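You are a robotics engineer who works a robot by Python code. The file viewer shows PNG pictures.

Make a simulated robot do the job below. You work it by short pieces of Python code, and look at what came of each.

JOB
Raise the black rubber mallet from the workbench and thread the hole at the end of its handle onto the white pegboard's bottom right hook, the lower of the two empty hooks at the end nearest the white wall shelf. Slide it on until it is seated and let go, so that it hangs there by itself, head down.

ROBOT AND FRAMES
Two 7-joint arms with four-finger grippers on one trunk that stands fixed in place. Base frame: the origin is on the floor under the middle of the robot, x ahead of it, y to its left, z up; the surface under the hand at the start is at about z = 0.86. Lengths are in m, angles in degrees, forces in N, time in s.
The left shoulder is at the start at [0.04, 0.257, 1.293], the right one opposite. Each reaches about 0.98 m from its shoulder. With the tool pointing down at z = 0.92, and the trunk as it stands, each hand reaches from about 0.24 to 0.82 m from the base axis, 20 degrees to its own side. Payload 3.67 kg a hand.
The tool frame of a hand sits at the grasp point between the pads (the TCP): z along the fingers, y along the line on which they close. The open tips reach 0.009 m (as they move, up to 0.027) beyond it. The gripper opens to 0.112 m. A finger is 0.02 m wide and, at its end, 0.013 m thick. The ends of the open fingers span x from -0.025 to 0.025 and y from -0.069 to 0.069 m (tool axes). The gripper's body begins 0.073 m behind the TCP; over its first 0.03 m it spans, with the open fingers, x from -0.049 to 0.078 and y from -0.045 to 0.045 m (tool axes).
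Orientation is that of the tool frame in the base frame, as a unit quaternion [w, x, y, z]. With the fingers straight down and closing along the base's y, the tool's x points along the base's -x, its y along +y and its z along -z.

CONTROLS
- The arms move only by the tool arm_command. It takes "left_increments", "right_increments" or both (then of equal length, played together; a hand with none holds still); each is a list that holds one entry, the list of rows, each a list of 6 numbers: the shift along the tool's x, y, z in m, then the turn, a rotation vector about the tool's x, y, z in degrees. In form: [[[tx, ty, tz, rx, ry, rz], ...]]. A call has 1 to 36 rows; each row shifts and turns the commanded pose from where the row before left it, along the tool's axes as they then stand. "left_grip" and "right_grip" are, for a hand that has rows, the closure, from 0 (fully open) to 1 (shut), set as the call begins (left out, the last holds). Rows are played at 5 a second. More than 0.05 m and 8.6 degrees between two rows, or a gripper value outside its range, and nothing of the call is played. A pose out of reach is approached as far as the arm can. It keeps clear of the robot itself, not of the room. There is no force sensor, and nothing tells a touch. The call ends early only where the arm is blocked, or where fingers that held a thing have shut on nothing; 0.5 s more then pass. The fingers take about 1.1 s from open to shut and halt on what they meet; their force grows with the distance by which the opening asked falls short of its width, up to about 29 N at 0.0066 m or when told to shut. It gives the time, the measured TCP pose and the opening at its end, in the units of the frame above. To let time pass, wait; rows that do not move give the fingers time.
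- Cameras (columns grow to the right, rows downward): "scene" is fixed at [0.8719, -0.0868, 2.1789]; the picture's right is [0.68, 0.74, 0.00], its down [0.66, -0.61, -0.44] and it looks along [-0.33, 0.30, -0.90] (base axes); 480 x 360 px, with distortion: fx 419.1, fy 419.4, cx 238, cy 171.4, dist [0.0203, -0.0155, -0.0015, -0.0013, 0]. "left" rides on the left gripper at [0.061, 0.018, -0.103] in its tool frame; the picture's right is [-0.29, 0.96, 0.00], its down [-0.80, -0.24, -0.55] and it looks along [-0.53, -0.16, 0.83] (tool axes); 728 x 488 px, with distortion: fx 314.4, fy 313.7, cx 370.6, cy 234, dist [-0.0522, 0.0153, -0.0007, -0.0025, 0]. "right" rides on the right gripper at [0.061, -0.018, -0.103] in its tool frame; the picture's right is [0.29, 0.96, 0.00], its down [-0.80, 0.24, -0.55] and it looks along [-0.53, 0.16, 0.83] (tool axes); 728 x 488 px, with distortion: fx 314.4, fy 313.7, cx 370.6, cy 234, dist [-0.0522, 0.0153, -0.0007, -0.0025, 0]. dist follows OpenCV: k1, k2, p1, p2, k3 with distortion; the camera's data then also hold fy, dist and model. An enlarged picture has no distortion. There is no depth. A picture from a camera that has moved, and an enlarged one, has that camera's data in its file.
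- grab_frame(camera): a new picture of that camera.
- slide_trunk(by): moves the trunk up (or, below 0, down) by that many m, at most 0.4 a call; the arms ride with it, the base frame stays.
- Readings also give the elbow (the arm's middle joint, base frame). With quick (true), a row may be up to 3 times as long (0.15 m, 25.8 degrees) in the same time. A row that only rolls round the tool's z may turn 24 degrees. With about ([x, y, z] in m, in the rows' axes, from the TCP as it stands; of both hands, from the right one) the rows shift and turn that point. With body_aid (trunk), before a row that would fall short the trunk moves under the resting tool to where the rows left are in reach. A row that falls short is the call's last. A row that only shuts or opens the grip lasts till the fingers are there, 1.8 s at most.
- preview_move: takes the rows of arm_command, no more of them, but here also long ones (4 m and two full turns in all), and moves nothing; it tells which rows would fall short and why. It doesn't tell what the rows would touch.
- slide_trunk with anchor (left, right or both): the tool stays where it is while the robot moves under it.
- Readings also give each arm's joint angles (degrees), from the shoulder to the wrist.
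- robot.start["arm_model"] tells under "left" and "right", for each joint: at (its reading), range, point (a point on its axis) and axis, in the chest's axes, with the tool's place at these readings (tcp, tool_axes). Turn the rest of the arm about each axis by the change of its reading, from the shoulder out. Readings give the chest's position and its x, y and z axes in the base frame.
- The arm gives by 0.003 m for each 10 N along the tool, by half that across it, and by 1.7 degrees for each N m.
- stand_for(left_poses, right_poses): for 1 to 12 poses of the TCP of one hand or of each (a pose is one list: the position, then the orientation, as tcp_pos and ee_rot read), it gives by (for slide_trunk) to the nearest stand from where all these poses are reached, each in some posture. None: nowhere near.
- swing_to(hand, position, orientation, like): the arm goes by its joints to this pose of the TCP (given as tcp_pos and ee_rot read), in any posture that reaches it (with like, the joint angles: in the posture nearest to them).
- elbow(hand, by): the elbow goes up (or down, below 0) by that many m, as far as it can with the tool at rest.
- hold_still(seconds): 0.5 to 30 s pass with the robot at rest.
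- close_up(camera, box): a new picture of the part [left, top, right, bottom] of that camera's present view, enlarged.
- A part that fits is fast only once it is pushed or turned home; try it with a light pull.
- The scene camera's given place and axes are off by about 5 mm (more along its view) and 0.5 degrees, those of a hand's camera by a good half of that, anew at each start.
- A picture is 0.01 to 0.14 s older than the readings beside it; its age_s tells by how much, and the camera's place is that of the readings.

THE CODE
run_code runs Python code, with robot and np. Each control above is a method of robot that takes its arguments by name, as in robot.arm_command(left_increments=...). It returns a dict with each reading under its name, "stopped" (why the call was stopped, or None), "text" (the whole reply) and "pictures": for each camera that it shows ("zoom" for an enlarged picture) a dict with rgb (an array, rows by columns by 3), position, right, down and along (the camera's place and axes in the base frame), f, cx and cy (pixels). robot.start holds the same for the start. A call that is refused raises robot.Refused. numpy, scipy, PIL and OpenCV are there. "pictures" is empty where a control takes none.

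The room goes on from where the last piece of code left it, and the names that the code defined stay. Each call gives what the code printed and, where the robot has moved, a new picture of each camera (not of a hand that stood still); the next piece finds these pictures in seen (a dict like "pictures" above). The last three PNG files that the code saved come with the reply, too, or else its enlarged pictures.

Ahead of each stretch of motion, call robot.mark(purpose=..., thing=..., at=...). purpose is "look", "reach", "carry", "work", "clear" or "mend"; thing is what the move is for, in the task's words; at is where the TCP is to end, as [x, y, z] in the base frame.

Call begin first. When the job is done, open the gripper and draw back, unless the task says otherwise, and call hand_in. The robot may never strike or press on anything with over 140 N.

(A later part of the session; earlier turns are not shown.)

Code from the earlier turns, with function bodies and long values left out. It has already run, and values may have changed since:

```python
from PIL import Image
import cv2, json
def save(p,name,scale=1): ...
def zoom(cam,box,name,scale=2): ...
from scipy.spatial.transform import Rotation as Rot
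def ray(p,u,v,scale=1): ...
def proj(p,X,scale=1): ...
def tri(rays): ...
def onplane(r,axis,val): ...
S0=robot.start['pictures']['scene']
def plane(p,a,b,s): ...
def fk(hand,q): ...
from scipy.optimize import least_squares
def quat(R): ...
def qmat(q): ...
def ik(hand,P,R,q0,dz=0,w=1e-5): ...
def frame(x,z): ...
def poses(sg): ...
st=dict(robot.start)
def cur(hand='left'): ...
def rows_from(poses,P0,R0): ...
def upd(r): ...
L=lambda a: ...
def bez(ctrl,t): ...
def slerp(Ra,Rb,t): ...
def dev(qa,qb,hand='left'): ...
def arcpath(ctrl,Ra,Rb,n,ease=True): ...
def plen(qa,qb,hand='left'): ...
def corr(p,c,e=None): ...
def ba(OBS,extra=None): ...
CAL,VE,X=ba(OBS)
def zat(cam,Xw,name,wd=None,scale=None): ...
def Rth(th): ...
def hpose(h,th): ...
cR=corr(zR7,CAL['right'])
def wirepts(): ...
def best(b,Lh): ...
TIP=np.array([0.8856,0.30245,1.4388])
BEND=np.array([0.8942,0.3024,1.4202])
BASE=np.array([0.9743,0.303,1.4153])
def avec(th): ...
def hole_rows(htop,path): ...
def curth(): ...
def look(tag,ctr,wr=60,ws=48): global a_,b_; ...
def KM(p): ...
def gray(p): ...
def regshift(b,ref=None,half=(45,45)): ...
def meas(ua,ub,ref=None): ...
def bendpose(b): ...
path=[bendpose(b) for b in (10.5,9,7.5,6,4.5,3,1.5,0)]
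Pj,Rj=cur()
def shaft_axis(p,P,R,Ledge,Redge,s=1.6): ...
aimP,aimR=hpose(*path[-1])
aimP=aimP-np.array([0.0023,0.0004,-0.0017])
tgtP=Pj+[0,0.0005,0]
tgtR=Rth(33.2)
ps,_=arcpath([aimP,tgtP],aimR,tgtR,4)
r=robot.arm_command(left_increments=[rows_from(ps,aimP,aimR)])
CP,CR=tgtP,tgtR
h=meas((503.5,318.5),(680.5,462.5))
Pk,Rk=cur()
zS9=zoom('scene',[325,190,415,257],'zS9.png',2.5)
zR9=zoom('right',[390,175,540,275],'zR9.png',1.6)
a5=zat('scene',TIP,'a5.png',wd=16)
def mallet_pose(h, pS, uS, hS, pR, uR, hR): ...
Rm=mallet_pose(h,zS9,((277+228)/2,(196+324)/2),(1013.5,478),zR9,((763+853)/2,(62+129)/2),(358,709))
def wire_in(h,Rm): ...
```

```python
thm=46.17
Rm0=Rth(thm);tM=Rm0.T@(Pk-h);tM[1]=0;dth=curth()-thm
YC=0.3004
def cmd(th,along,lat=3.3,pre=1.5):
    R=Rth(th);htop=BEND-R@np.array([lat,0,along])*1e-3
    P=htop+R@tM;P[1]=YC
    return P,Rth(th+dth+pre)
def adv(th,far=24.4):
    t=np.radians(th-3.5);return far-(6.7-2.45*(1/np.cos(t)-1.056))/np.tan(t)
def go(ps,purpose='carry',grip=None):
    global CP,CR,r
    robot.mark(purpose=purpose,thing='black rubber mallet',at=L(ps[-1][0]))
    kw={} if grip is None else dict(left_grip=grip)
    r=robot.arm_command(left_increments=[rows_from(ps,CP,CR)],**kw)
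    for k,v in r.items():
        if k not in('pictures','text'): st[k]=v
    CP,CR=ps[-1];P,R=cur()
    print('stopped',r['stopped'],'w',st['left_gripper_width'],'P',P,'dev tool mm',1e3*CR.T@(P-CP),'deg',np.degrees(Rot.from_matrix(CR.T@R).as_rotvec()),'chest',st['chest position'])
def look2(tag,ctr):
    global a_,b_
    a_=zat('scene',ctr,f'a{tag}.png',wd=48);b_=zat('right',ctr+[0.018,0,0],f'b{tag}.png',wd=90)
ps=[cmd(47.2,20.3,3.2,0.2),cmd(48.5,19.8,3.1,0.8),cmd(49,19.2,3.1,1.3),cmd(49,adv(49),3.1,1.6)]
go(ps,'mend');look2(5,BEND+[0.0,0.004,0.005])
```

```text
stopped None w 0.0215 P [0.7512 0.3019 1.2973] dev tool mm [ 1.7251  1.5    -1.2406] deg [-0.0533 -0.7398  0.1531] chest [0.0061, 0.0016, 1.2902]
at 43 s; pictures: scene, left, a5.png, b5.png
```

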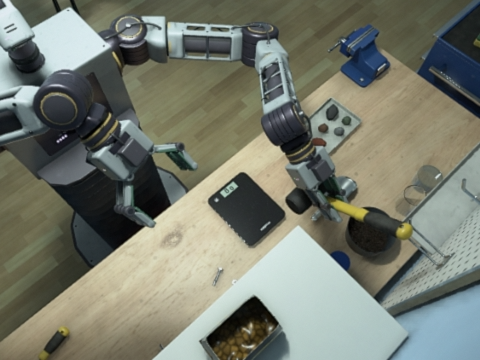

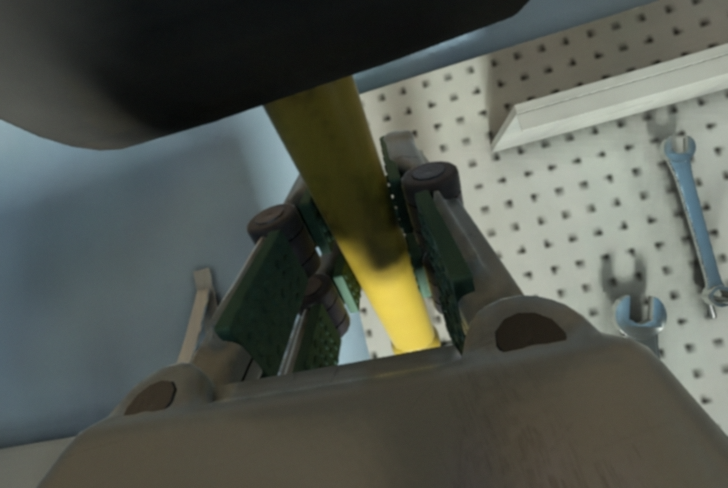

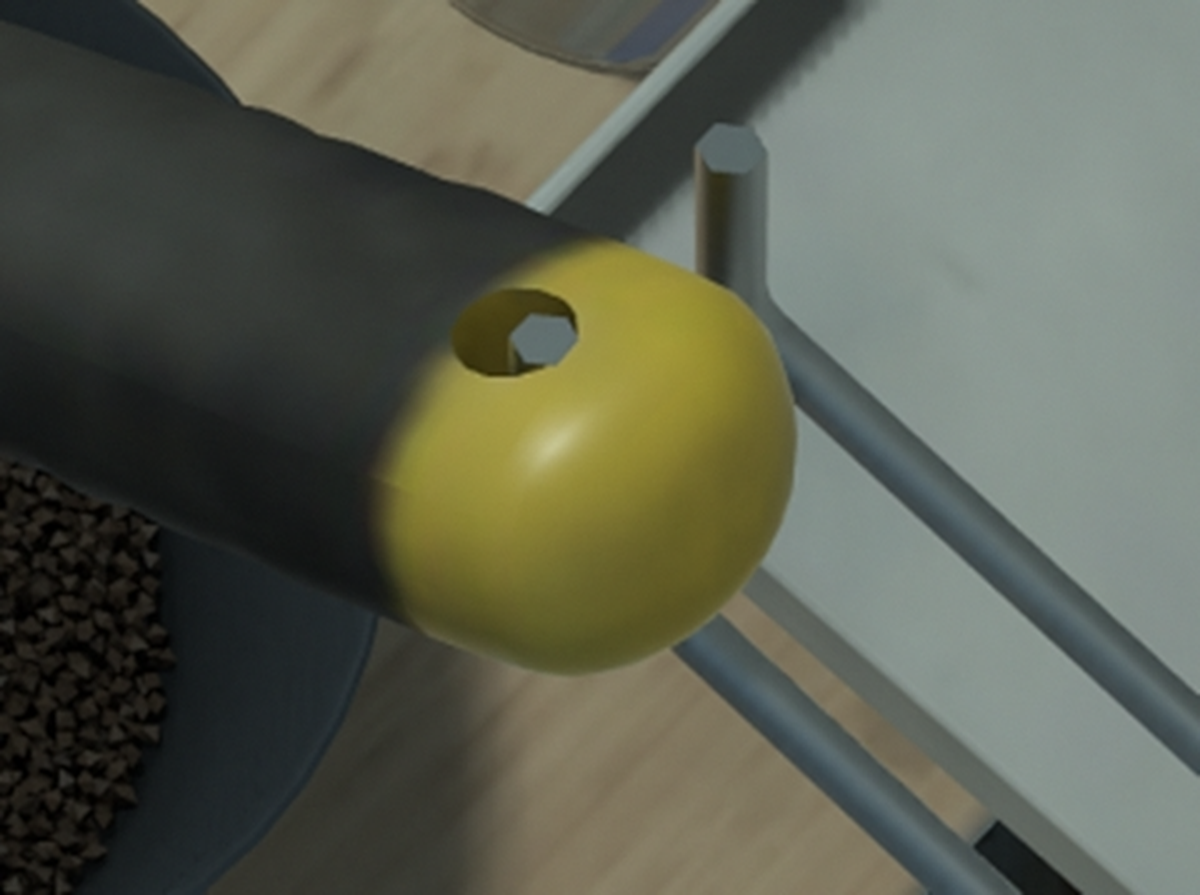

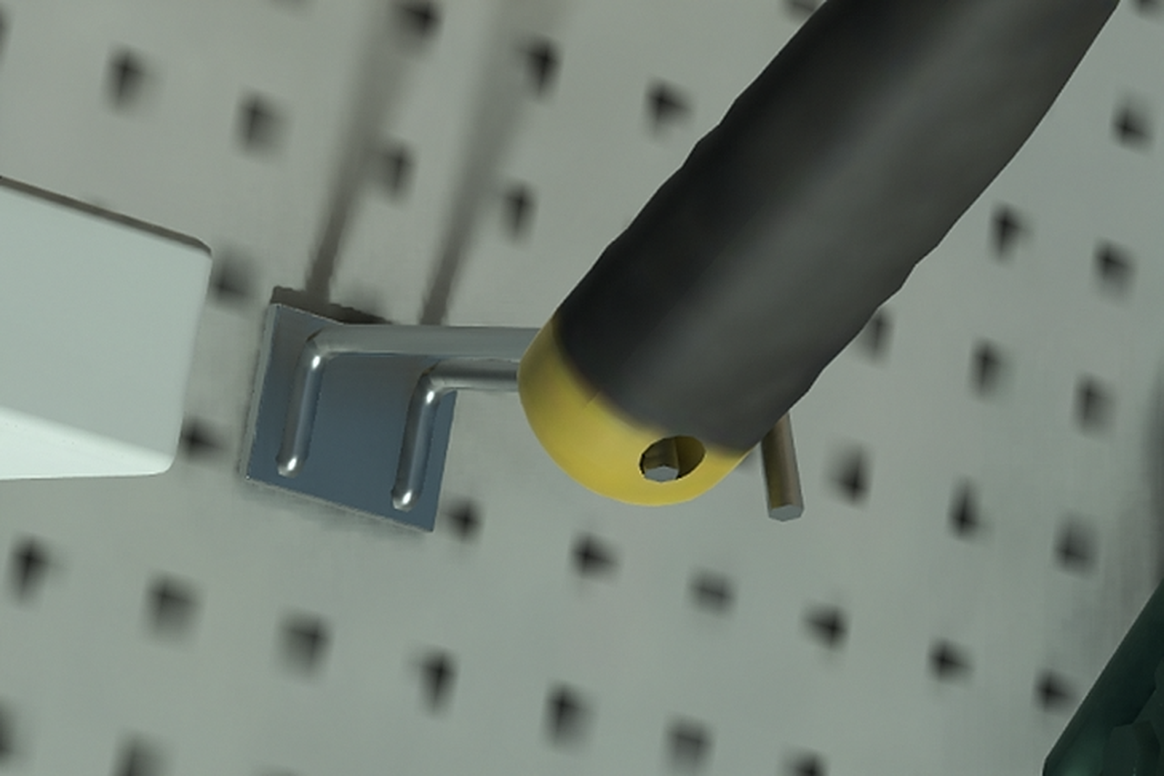

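```python
from scipy.ndimage import map_coordinates
def shaft_mid(p,cal,A,B):
    c=corr(p,cal);ua=proj(c,A);ub=proj(c,B);d=(ub-ua)/np.linalg.norm(ub-ua);n=np.array([-d[1],d[0]])
    rgb=np.asarray(p['rgb']).astype(float);Y=cv2.GaussianBlur(((rgb[...,0]+rgb[...,1])/2-rgb[...,2])/(rgb.max(2)+25),(0,0),0.7)
    mids=[]
    for k in np.linspace(0,1,9):
        o=ua+(ub-ua)*k;t=np.arange(-90,90,0.25);v=map_coordinates(Y,[o[1]+t*n[1],o[0]+t*n[0]],order=1)
        i=len(t)//2;m=v>0.42
        if not m[i]: continue
        l=i;rr=i
        while l>0 and m[l]: l-=1
        while rr<len(t)-1 and m[rr]: rr+=1
        mids.append((t[l]+t[rr])/2)
    return (ua+ub)/2+np.median(mids)*n
def state(ua,ub,th0,ref=None,s0=0.12,s1=0.145):
    global h,Rm
    s,sc=regshift(b_,ref)
    h,e=tri([ray(corr(a_,CAL['scene']),*ua,2.5),ray(corr(b_,CAL['right']),*(np.array(ub)-s),1.6)])
    R=Rth(th0);A=h+R@[s0,0,0.0127];B=h+R@[s1,0,0.0127]
    def zq(cam,Xw):
        p=robot.grab_frame(camera=cam)['pictures'][cam];uv=proj(corr(p,CAL[cam]),Xw);wd,ht=(80,60) if cam=='scene' else (120,80)
        return robot.close_up(camera=cam,box=[round(uv[0]-wd/2),round(uv[1]-ht/2),round(uv[0]+wd/2),round(uv[1]+ht/2)])['pictures']['zoom']
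    pS=zq('scene',(A+B)/2);pR=zq('right',(A+B)/2)
    uS=shaft_mid(pS,CAL['scene'],A,B);uR=shaft_mid(pR,CAL['right'],A,B)
    def samepx(pfrom,uv,sf,pto,st_,cal):
        o,d=ray(corr(pfrom,cal),*uv,sf);return proj(corr(pto,cal),o+d,st_)
    Rm=mallet_pose(h,pS,(uS+.5)*2.5-.5,samepx(a_,ua,2.5,pS,2.5,CAL['scene']),pR,(uR+.5)*1.6-.5,samepx(b_,ub,1.6,pR,1.6,CAL['right']))
    print('hole',h,e,sc);wire_in(h,Rm)
    P,R=cur();print('TCP in mallet',Rm.T@(P-h),np.degrees(Rot.from_matrix(Rm.T@R).as_rotvec()),'cmd in mallet',Rm.T@(CP-h),np.degrees(Rot.from_matrix(Rm.T@CR).as_rotvec()))
    Image.new('RGB',(8,8)).save('n.png')
state((515,333),(672,458),48.5)
```

```text
theta,psi [40.424   5.5673] [-1.0602  1.0821  1.8558]
hole [0.8837 0.3024 1.4367] [0.0004 0.0004] 0.97513473
tip [-2.7717  0.3082  0.0985]
bend [ 5.7659 -0.5742 18.7064]
shank+4 [ 3.3697 -0.3105 21.9141]
shank+8 [ 0.9735 -0.0468 25.1219]
TCP in mallet [ 0.1911 -0.0191 -0.0105] [-0.1913 -2.78   -5.4141] cmd in mallet [ 0.1892 -0.0205 -0.0093] [-0.0994 -2.0436 -5.5667]
at 43 s; pictures: n.png
```

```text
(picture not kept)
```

```python
def shaft_mid(p,cal,A,B,dbg=False):
    c=corr(p,cal);ua=proj(c,A);ub=proj(c,B);d=(ub-ua)/np.linalg.norm(ub-ua);n=np.array([-d[1],d[0]])
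    rgb=np.asarray(p['rgb']).astype(float);Y=cv2.GaussianBlur((rgb[...,0]+rgb[...,1])/2-rgb[...,2],(0,0),0.7)
    t=np.arange(-90,90,0.25)
    V=np.median([map_coordinates(Y,[o[1]+t*n[1],o[0]+t*n[0]],order=1) for o in [ua+(ub-ua)*k for k in np.linspace(0,1,15)]],axis=0)
    if dbg: print(np.round(V[::12]))
    i=len(t)//2;m=V>0.52*np.percentile(V,85);l=i;rr=i
    while l>0 and m[l]: l-=1
    while rr<len(t)-1 and m[rr]: rr+=1
    print('edges',t[l],t[rr])
    return (ua+ub)/2+(t[l]+t[rr])/2*n
shaft_mid.__defaults__=(True,)
state((515,333),(672,458),48.5)
shaft_mid.__defaults__=(False,)
```

```text
[ 22.  22.  23.  23.  23.  23.  21.  21.  23.  24.  24.  24.  23.  25.
  25.  25.  25.  25.  25.  25.  29.  41.  61.  76.  86.  92.  94.  96.
  97.  99.  99. 100. 100. 100. 100.  99.  99.  98.  97.  95.  86.  53.
  32.  32.  32.  32.  32.  32.  32.  31.  32.  31.  31.  31.  31.  31.
  31.  31.  32.  31.]
edges -25.75 33.25
[  3.   3.   3.   3.   2.   2.   2.   2.   2.   2.   3.   3.   3.   3.
   3.   3.   3.   4.  18.  34.  38.  50.  66.  79.  88.  96. 102. 107.
 108. 105. 101.  89.  73.  61.  66.  80.  93. 102. 107. 111. 112. 113.
 114. 114. 113. 112. 100.  40.   4.   3.   3.   3.   3.   4.   3.   3.
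   3.   3.   3.   3.]
edges -26.0 50.5
theta,psi [50.3485 -0.2757] [ 0.0556 -0.0433 -0.0919]
hole [0.8837 0.3024 1.4367] [0.0004 0.0004] 0.97513473
tip [-2.764   0.0245 -0.3835]
bend [ 2.4837 -0.0002 19.4251]
shank+4 [-0.4437  0.0157 22.1694]
shank+8 [-3.3711  0.0316 24.9137]
TCP in mallet [0.191  0.0004 0.0228] [ -0.0385 -12.7096   0.4216] cmd in mallet [ 0.1891 -0.0011  0.0237] [  0.0288 -11.9696   0.2747]
at 43 s; pictures: n.png
```

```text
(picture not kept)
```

```python
def shaft_mid(p,cal,A,B,dbg=False):
    c=corr(p,cal);ua=proj(c,A);ub=proj(c,B);d=(ub-ua)/np.linalg.norm(ub-ua);n=np.array([-d[1],d[0]])
    rgb=cv2.GaussianBlur(np.asarray(p['rgb']).astype(float),(0,0),0.7)
    t=np.arange(-90,90,0.25)
    C=np.stack([np.mean([map_coordinates(rgb[...,ch],[o[1]+t*n[1],o[0]+t*n[0]],order=1) for o in [ua+(ub-ua)*k for k in np.linspace(0,1,15)]],axis=0) for ch in range(3)],1)
    V=(C[:,0]+C[:,1])/2-C[:,2];g=np.linalg.norm(np.gradient(C,axis=0),axis=1)
    i=len(t)//2;l=i;rr=i
    while l>0 and V[l]>np.median(V[40:120])+16: l-=1
    while rr<len(t)-1 and V[rr]>np.median(V[-120:-40])+16: rr+=1
    l=l-10+g[l-10:l+10].argmax();rr=rr-10+g[rr-10:rr+10].argmax()
    print('edges',t[l],t[rr])
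    return (ua+ub)/2+(t[l]+t[rr])/2*n
state((515,333),(672,458),48.5)
```

```text
edges -29.75 32.5
edges -35.25 51.0
theta,psi [49.6039 -0.23  ] [ 0.0481 -0.0384 -0.0767]
hole [0.8837 0.3024 1.4367] [0.0004 0.0004] 0.97513473
tip [-2.7687  0.0267 -0.3476]
bend [ 2.7359 -0.0012 19.3912]
shank+4 [-0.1556  0.0172 22.1733]
shank+8 [-3.047   0.0356 24.9554]
TCP in mallet [0.1913 0.0003 0.0203] [ -0.0441 -11.9651   0.3766] cmd in mallet [ 0.1894 -0.0013  0.0212] [  0.0225 -11.2251   0.2293]
at 43 s; pictures: n.png
```

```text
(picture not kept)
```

```python
tM=np.array([0.1893,0,0.0205]);dth=-12.0
ps=[cmd(48.5,adv(48.5),3.0,1.5),cmd(47,adv(47),3.1,1.8),cmd(45.7,adv(45.7),3.2,1.8),cmd(44.7,adv(44.7),3.2,1.8)]
go(ps);look2(6,BEND+[0.0,0.004,0.005])
```

```text
stopped None w 0.0215 P [0.7598 0.3005 1.2896] dev tool mm [ 0.0677  0.1    -6.7764] deg [0.0534 0.3193 0.1014] chest [0.0043, 0.0015, 1.291]
at 44 s; pictures: scene, left, a6.png, b6.png
```

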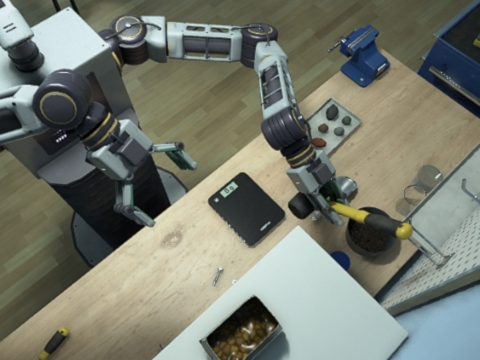

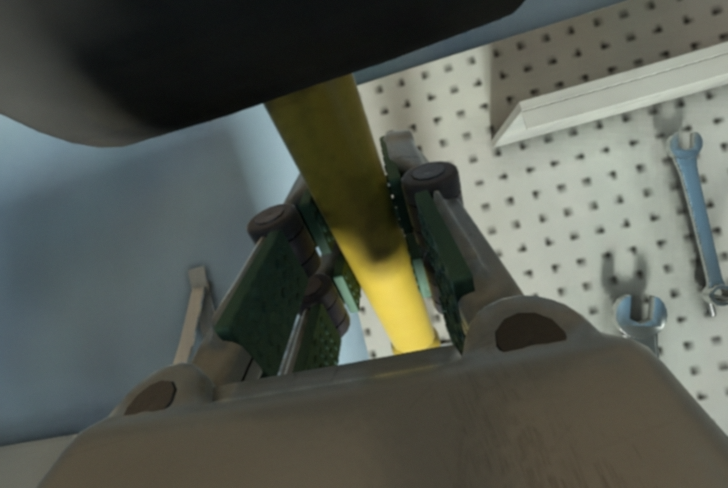

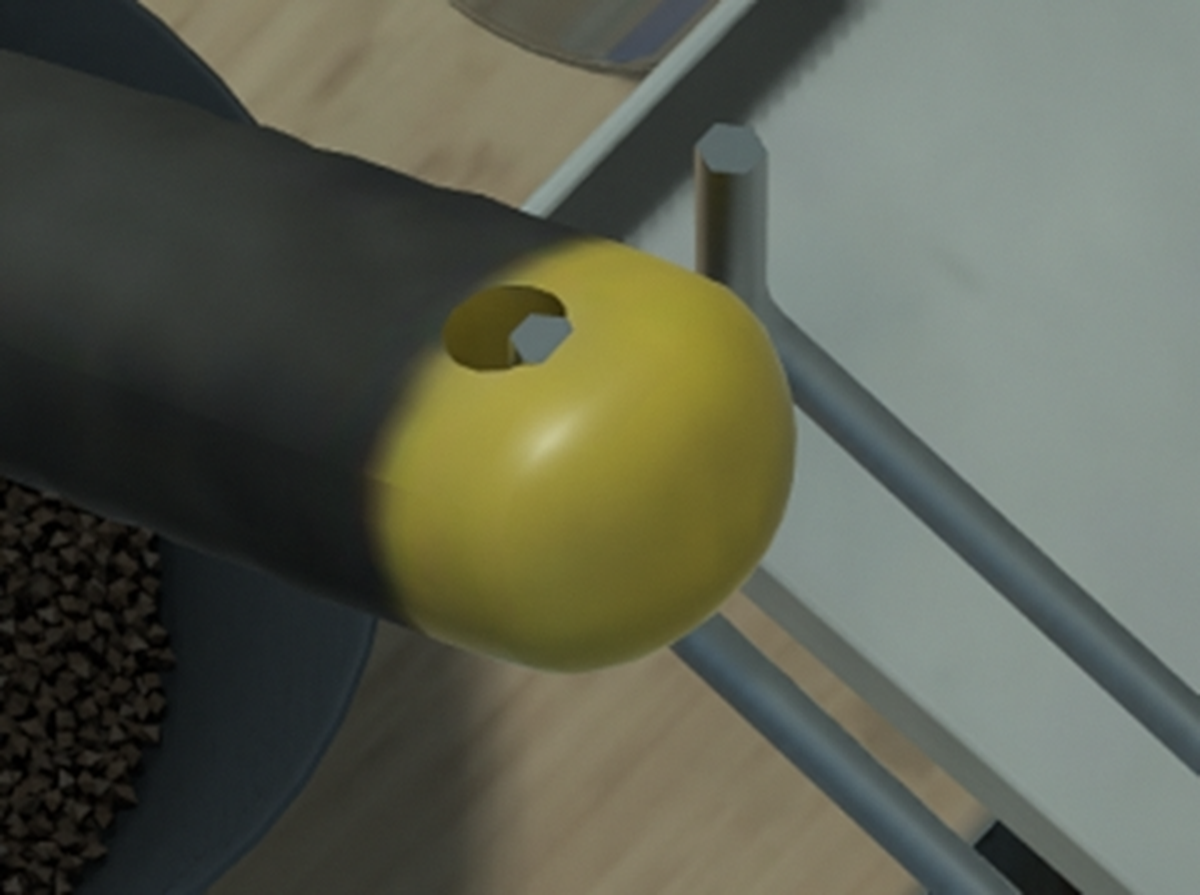

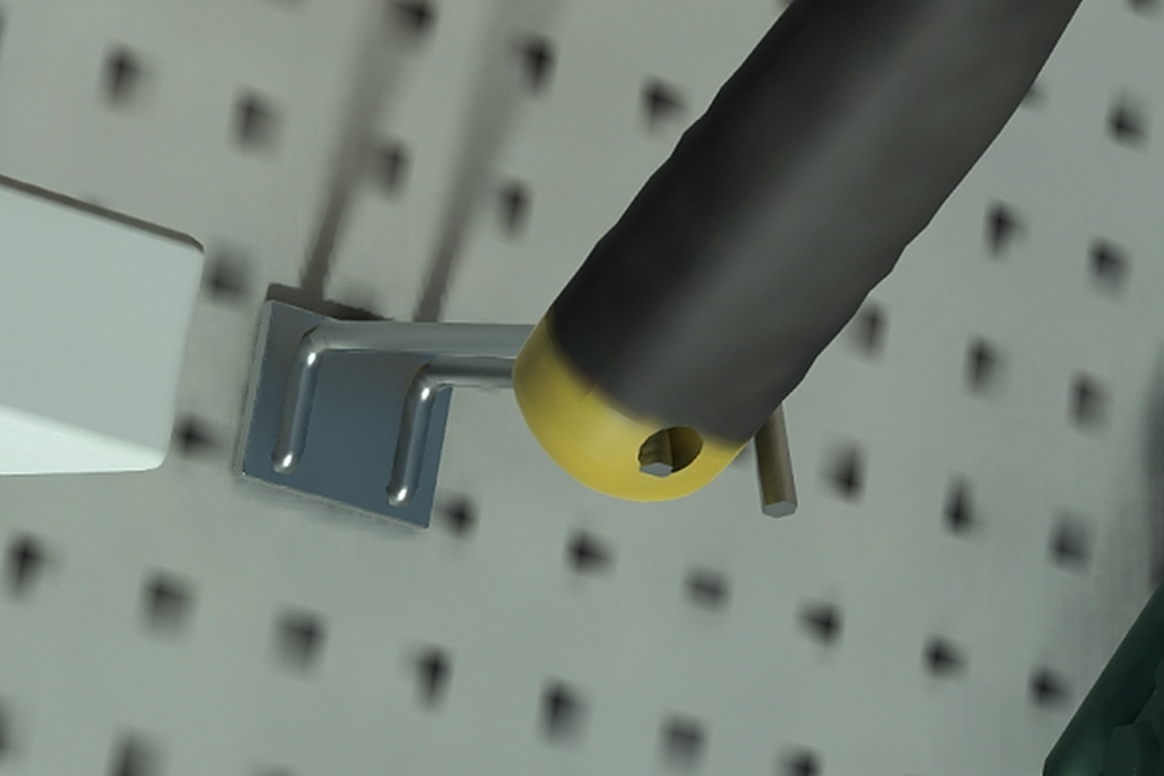

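```python
state((505,328.5),(670.5,450.5),46)
```

```text
edges -34.75 29.5
edges -45.5 39.75
theta,psi [46.0986 -0.3169] [ 0.0903 -0.0771 -0.1056]
hole [0.883  0.3024 1.4362] [0.0003 0.0003] 0.9684214
tip [-3.6465  0.0555 -0.0987]
bend [ 3.0547  0.0426 19.2667]
shank+4 [ 0.3387  0.0576 22.2203]
shank+8 [-2.3773  0.0725 25.174 ]
TCP in mallet [ 0.1905 -0.0008  0.0202] [  0.0741 -11.2792   0.4224] cmd in mallet [ 0.189  -0.0009  0.0268] [  0.0321 -11.5985   0.3158]
at 44 s; pictures: n.png
```

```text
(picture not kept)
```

```python
tM=np.array([0.1905,0,0.0203]);dth=-11.3
ps=[cmd(47.5,19,3.8,0.8),cmd(49.5,18.3,3.2,1.4),cmd(50,17.5,2.6,1.8),cmd(50,16.7,2.0,2.0),cmd(50,16,1.5,2.0)]
go(ps);look2(7,BEND+[0.0,0.004,0.005])
```

```text
stopped None w 0.0215 P [0.7538 0.3001 1.2983] dev tool mm [-3.2394 -0.3    -0.6516] deg [ 0.2083 -1.0107 -0.0956] chest [0.0066, 0.0016, 1.2909]
at 45 s; pictures: scene, left, a7.png, b7.png
```

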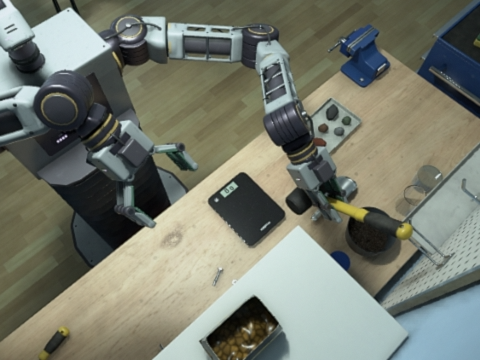

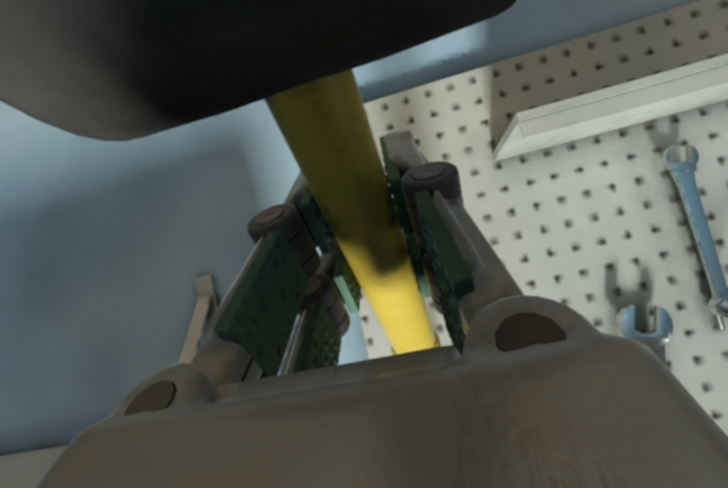

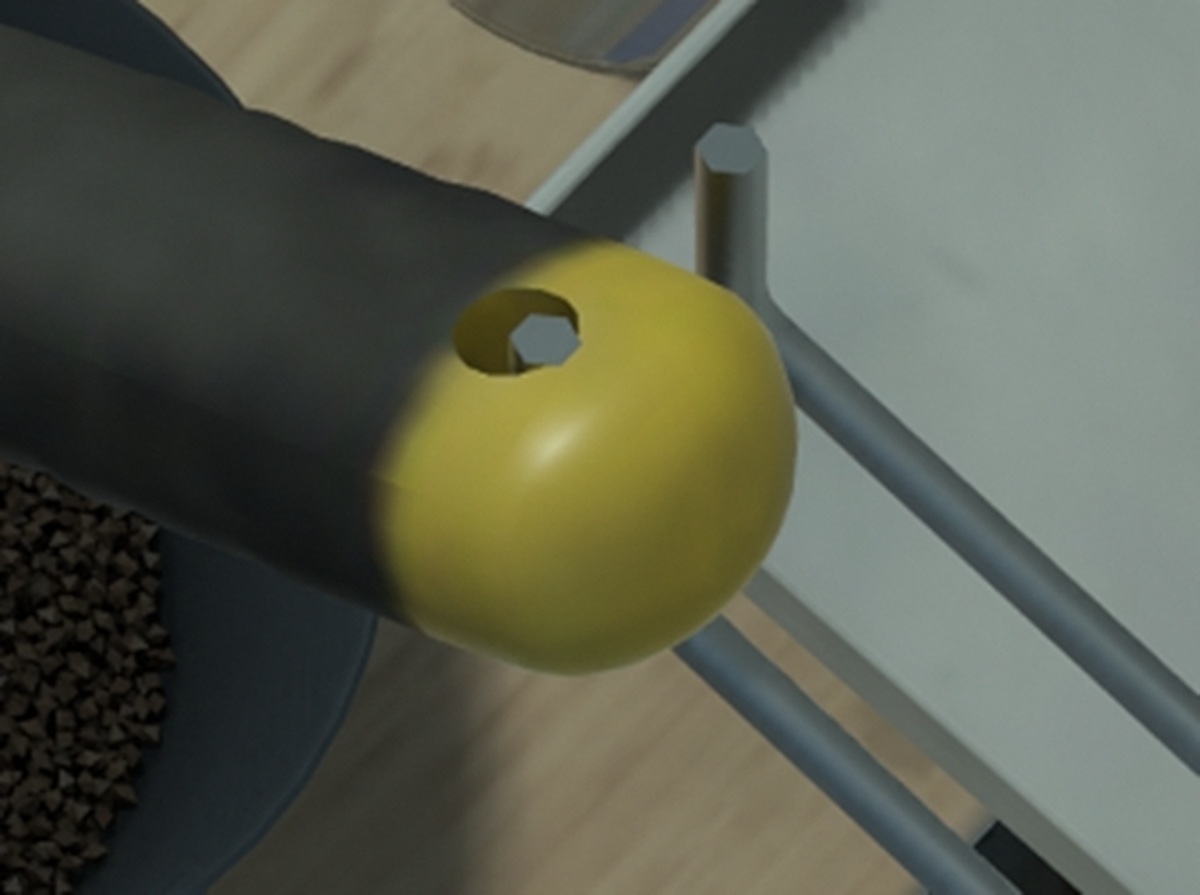

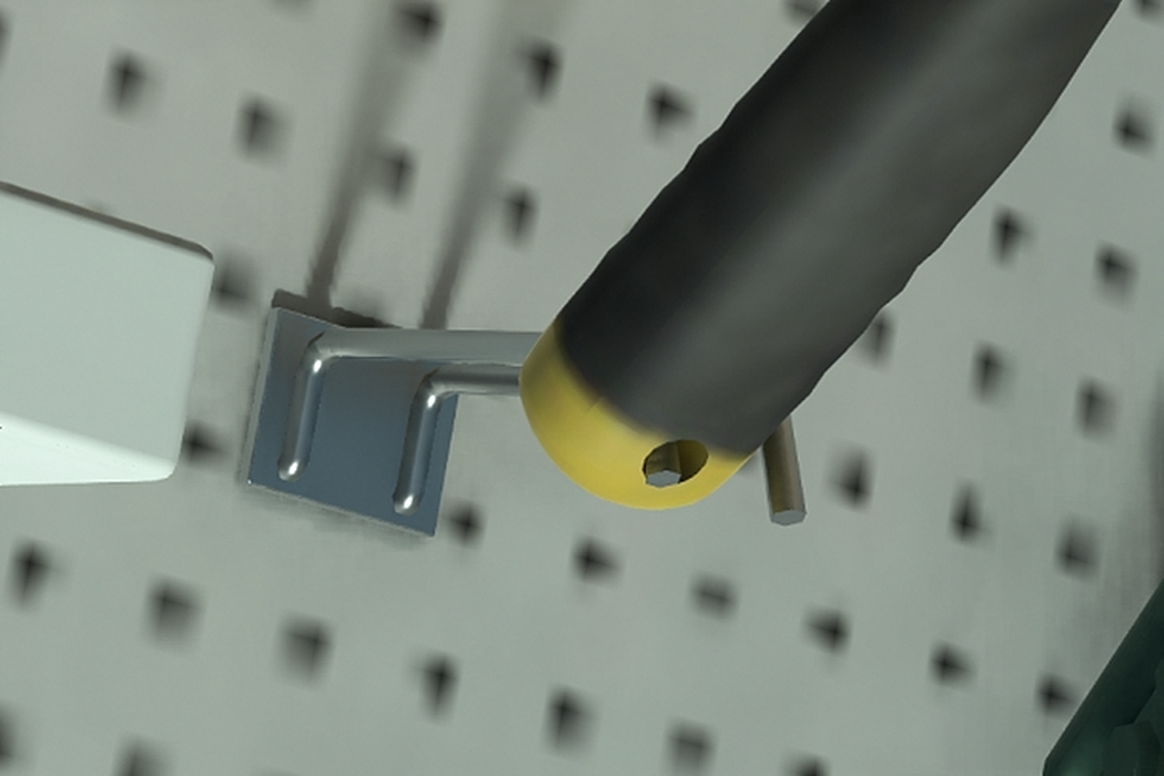

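```python
state((516,332.5),(675,461.5),49.5)
zG4=zoom('left',[200,30,560,370],'zG4.png',1.6)
zR10=zoom('right',[330,215,480,315],'zR10.png',1.6)
# shelf corner
print('shelf corner top',tri([ray(corr(S0,CAL['scene']),896,678,3),ray(cR,308,251,1.6)]))
o,d=ray(cR,338,86,1.6);print('under',onplane((o,d),0,0.765))
```

```text
edges -35.0 27.0
edges -42.0 43.75
theta,psi [49.4441 -0.42  ] [ 0.0898 -0.0732 -0.14  ]
hole [0.8837 0.3026 1.4365] [0.0004 0.0004] 0.9678636
tip [-2.8874 -0.1906 -0.5167]
bend [ 2.6723 -0.1998 19.2067]
shank+4 [-0.2114 -0.1909 21.9968]
shank+8 [-3.0951 -0.1821 24.787 ]
TCP in mallet [ 0.1886 -0.0011  0.0205] [ 0.251  -9.754   0.3394] cmd in mallet [ 0.1917 -0.0008  0.0217] [ 0.032  -8.7441  0.4191]
shelf corner top (array([0.7613, 0.1501, 1.4783]), array([0.0011, 0.0011]))
under [0.765  0.1535 1.4569]
at 45 s; pictures: n.png, zG4.png, zR10.png
```

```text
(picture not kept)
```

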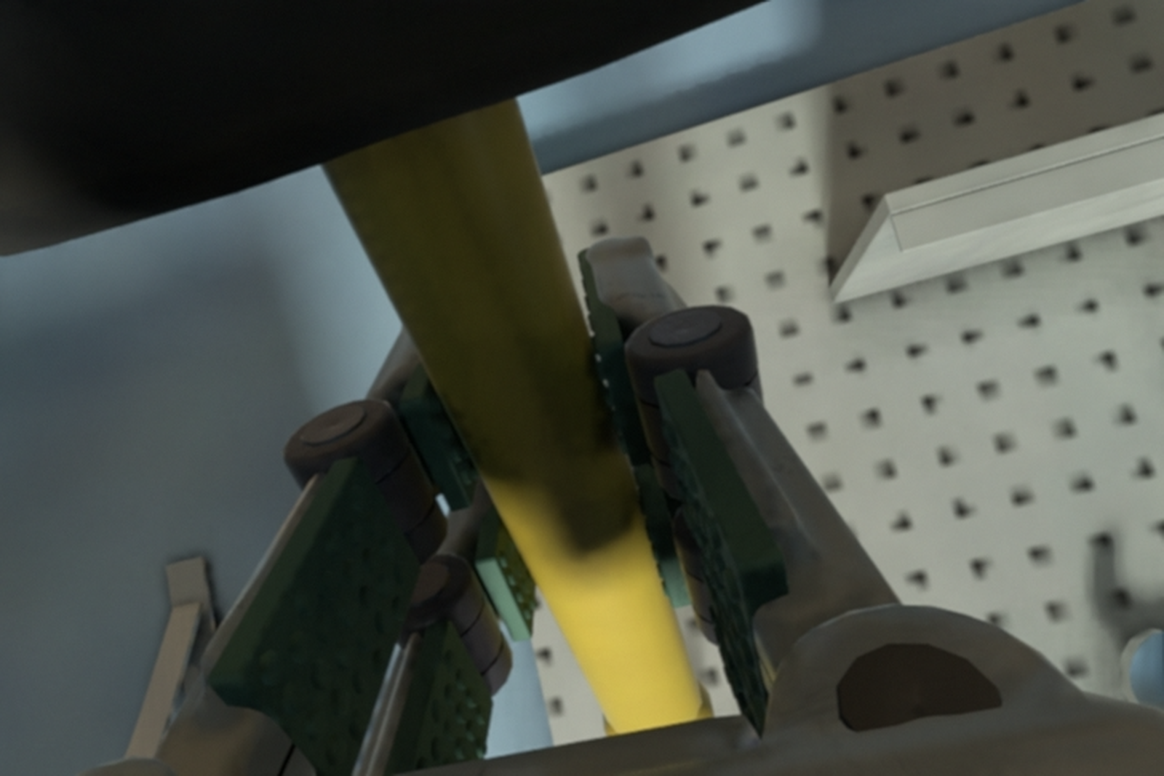

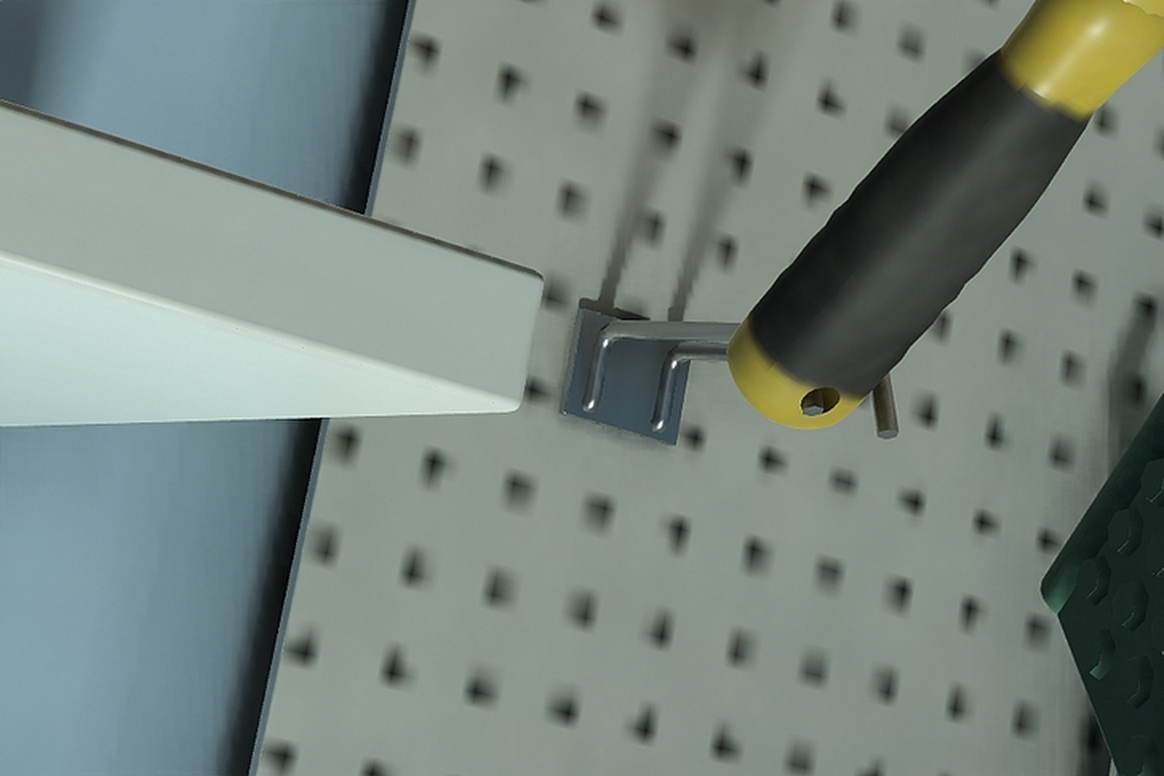

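```python
tM=np.array([0.1902,0,0.0207]);dth=-9.75
p0,R0_=cmd(49.8,19.3,2.7,0.7)
ps=[(p0+[0,-0.001,0],R0_),(p0+[0,-0.003,0],R0_),(p0+[0,-0.005,0],R0_)]
go(ps);look2(8,BEND+[0.0,0.004,0.005])
```

```text
stopped None w 0.0215 P [0.7513 0.2973 1.298 ] dev tool mm [ 0.4677  1.9    -0.3783] deg [ 0.1301 -0.6523 -0.8157] chest [0.0062, 0.0021, 1.2906]
at 46 s; pictures: scene, a8.png, b8.png
```

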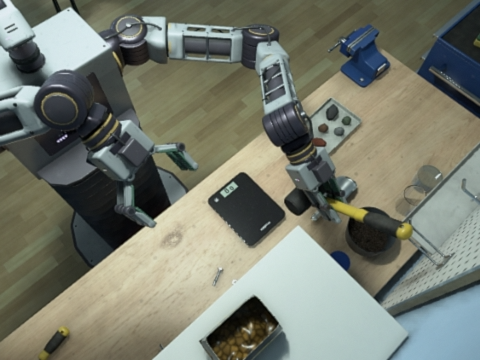

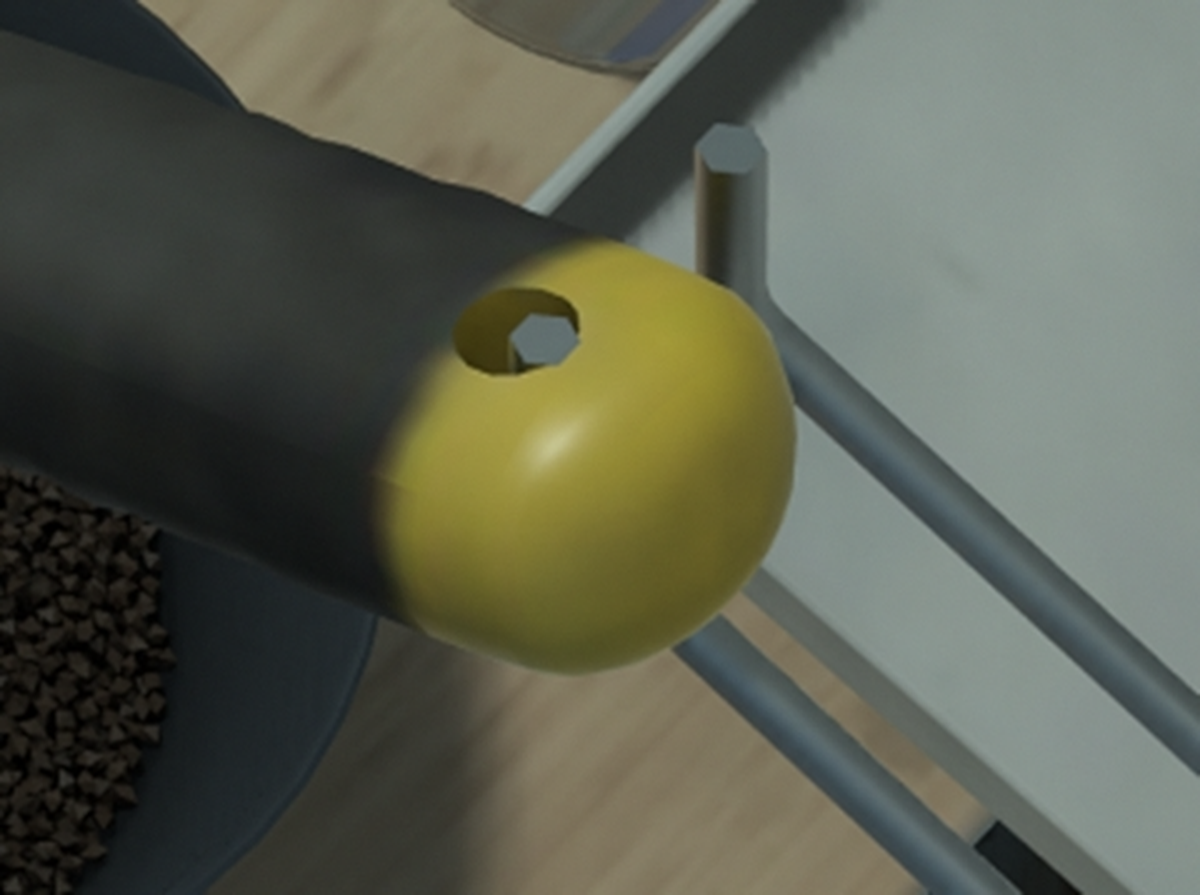

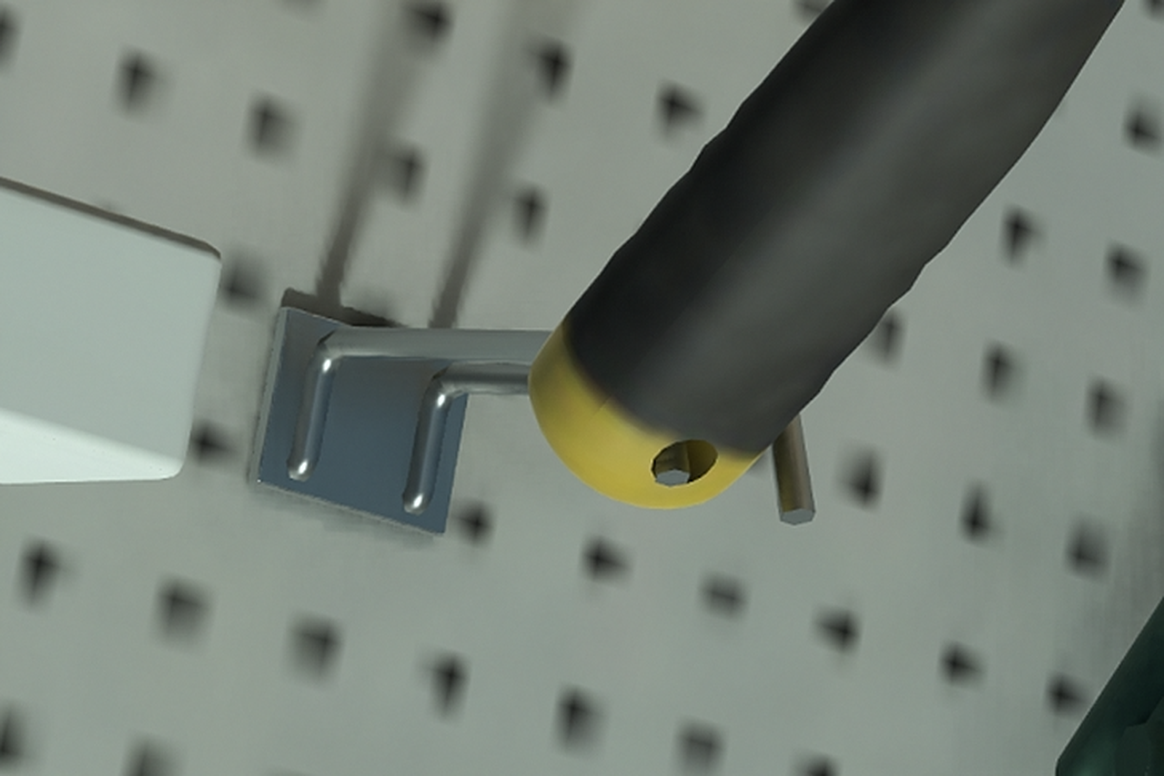

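```python
ps=[]
for a in ((50.8,20,2.6,-0.3),(51.7,21,2.4,-0.9),(51.7,21,2.4,-0.9)):
    p,R=cmd(*a);ps.append((p+[0,-0.0055,0],R))
go(ps);look2(9,BEND+[0.0,0.004,0.005])
```

```text
stopped None w 0.0215 P [0.7483 0.2972 1.3012] dev tool mm [1.0477 2.3    3.1228] deg [ 0.0849  0.5363 -0.92  ] chest [0.0075, 0.0018, 1.2912]
at 47 s; pictures: scene, left, a9.png, b9.png
```

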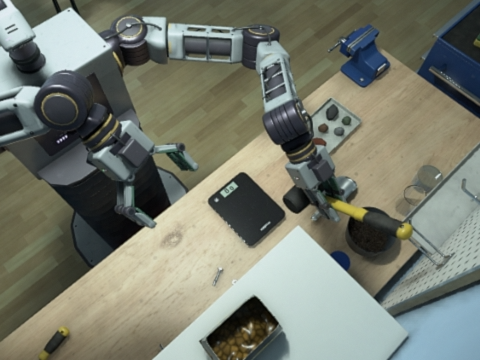

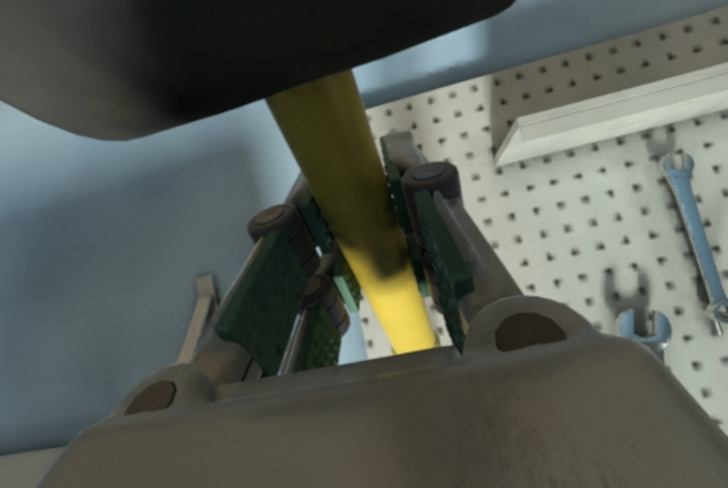

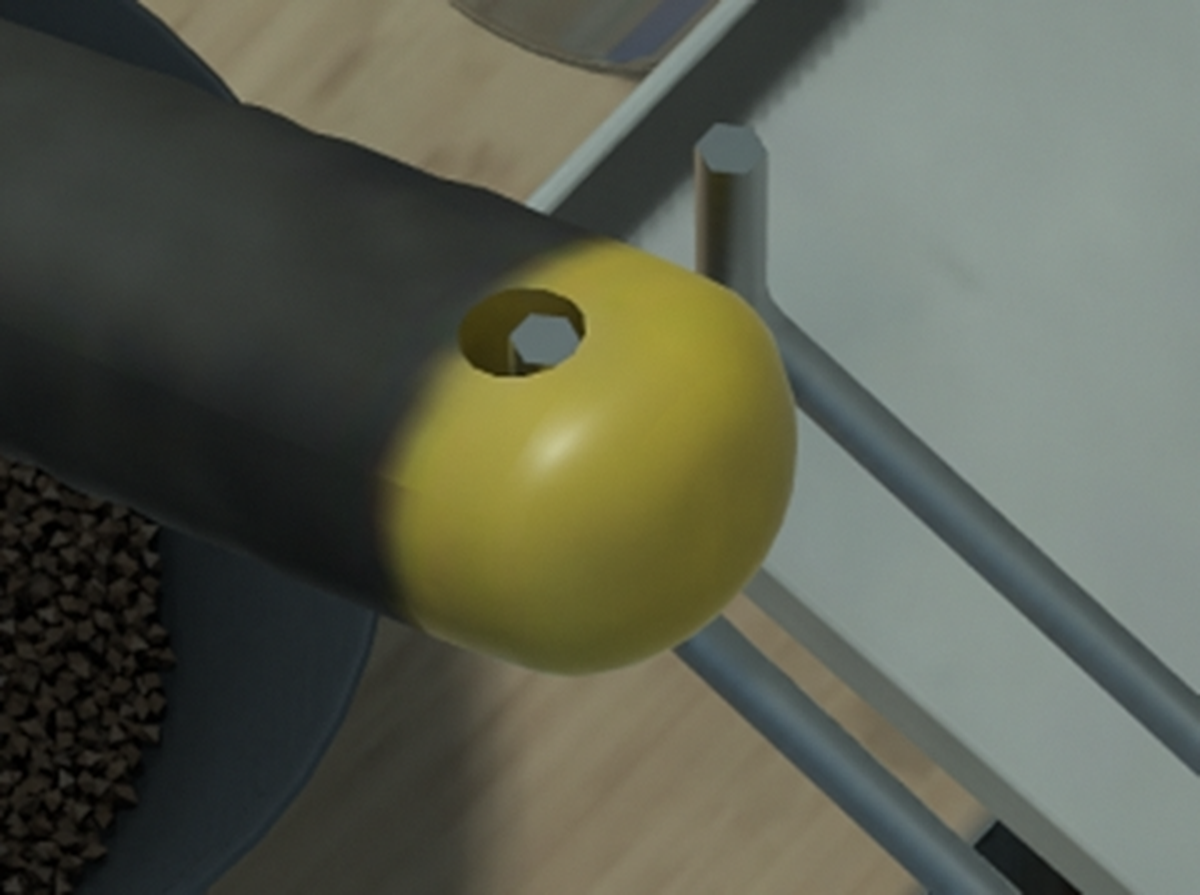

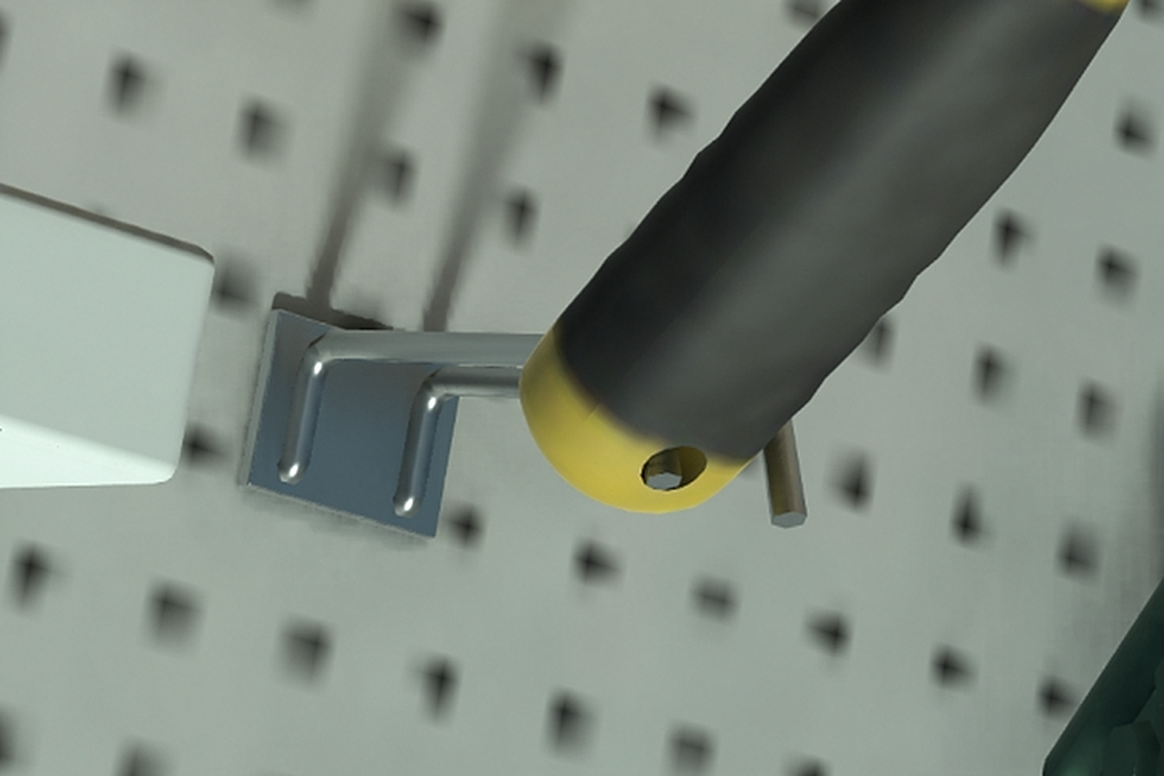

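```python
def mallet_pose(h,pS,uS,hS,pR,uR,hR):
    c1=corr(pS,CAL['scene']);c2=corr(pR,CAL['right'])
    r1=ray(c1,*(np.array(uS)+proj(c1,h,2.5)-hS),2.5);r2=ray(c2,*(np.array(uR)+proj(c2,h,1.6)-hR),1.6)
    Rt=cur()[1]
    def Rm(x): return Rt@Rot.from_euler('y',x[0],degrees=True).as_matrix()@Rot.from_euler('z',x[1],degrees=True).as_matrix()
    def f(x):
        R=Rm(x);c=h+0.0127*R[:,2];out=[]
        for o,d in (r1,r2):
            n=np.cross(d,R[:,0]);out.append(1e3*n@(c-o)/np.linalg.norm(n))
        return out+[x[1]/3]
    s=least_squares(f,[10,0]);R=Rm(s.x);z=R[:,2];th=np.degrees(np.arctan2(-z[2],z[0]))
    print('in hand',s.x,s.fun,'theta',th,'rest',np.degrees(Rot.from_matrix(Rth(th).T@R).as_rotvec()));return R
state((522,333),(673.5,468.5),51)
```

```text
edges -39.75 22.25
edges -46.5 40.0
in hand [ 9.5612 -0.4725] [ 0.099  -0.079  -0.1575] theta 51.145623878327555 rest [ 0.2407  0.0029 -1.3646]
hole [0.884  0.3026 1.4372] [0.0005 0.0005] 0.95885766
tip [-2.2054 -0.2077 -0.2172]
bend [ 2.7638 -0.0558 19.6626]
shank+4 [-0.2015 -0.0851 22.3658]
shank+8 [-3.1668 -0.1144 25.0689]
TCP in mallet [ 0.1911 -0.0008  0.0208] [ 0.0394 -9.5611  0.4714] cmd in mallet [ 0.1907 -0.0031  0.0176] [ -0.1198 -10.098    1.3822]
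at 47 s; pictures: n.png
```

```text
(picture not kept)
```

```python
tM=np.array([0.1903,0,0.0207]);dth=-9.6
ps=[]
for a,dy in (((53.5,21.3,2.0,-1.3),-0.003),((56,22.5,1.5,-1.3),-0.001),((59,24.5,1.0,-1.0),0),((62,26.5,0.5,-0.6),0),((63,27,-1.0,-0.4),-0.002),((63,27,-2.6,-0.4),-0.0042)):
    p,R=cmd(*a);ps.append((p+[0,dy,0],R))
go(ps,'mend');look2(10,BEND+[0.0,0.004,0.012])
```

```text
stopped None w 0.0215 P [0.7186 0.2976 1.3381] dev tool mm [ 0.774   1.4    -0.4097] deg [-0.0731 -0.5582 -0.5796] chest [0.0071, 0.0014, 1.2929]
at 49 s; pictures: scene, left, a10.png, b10.png
```

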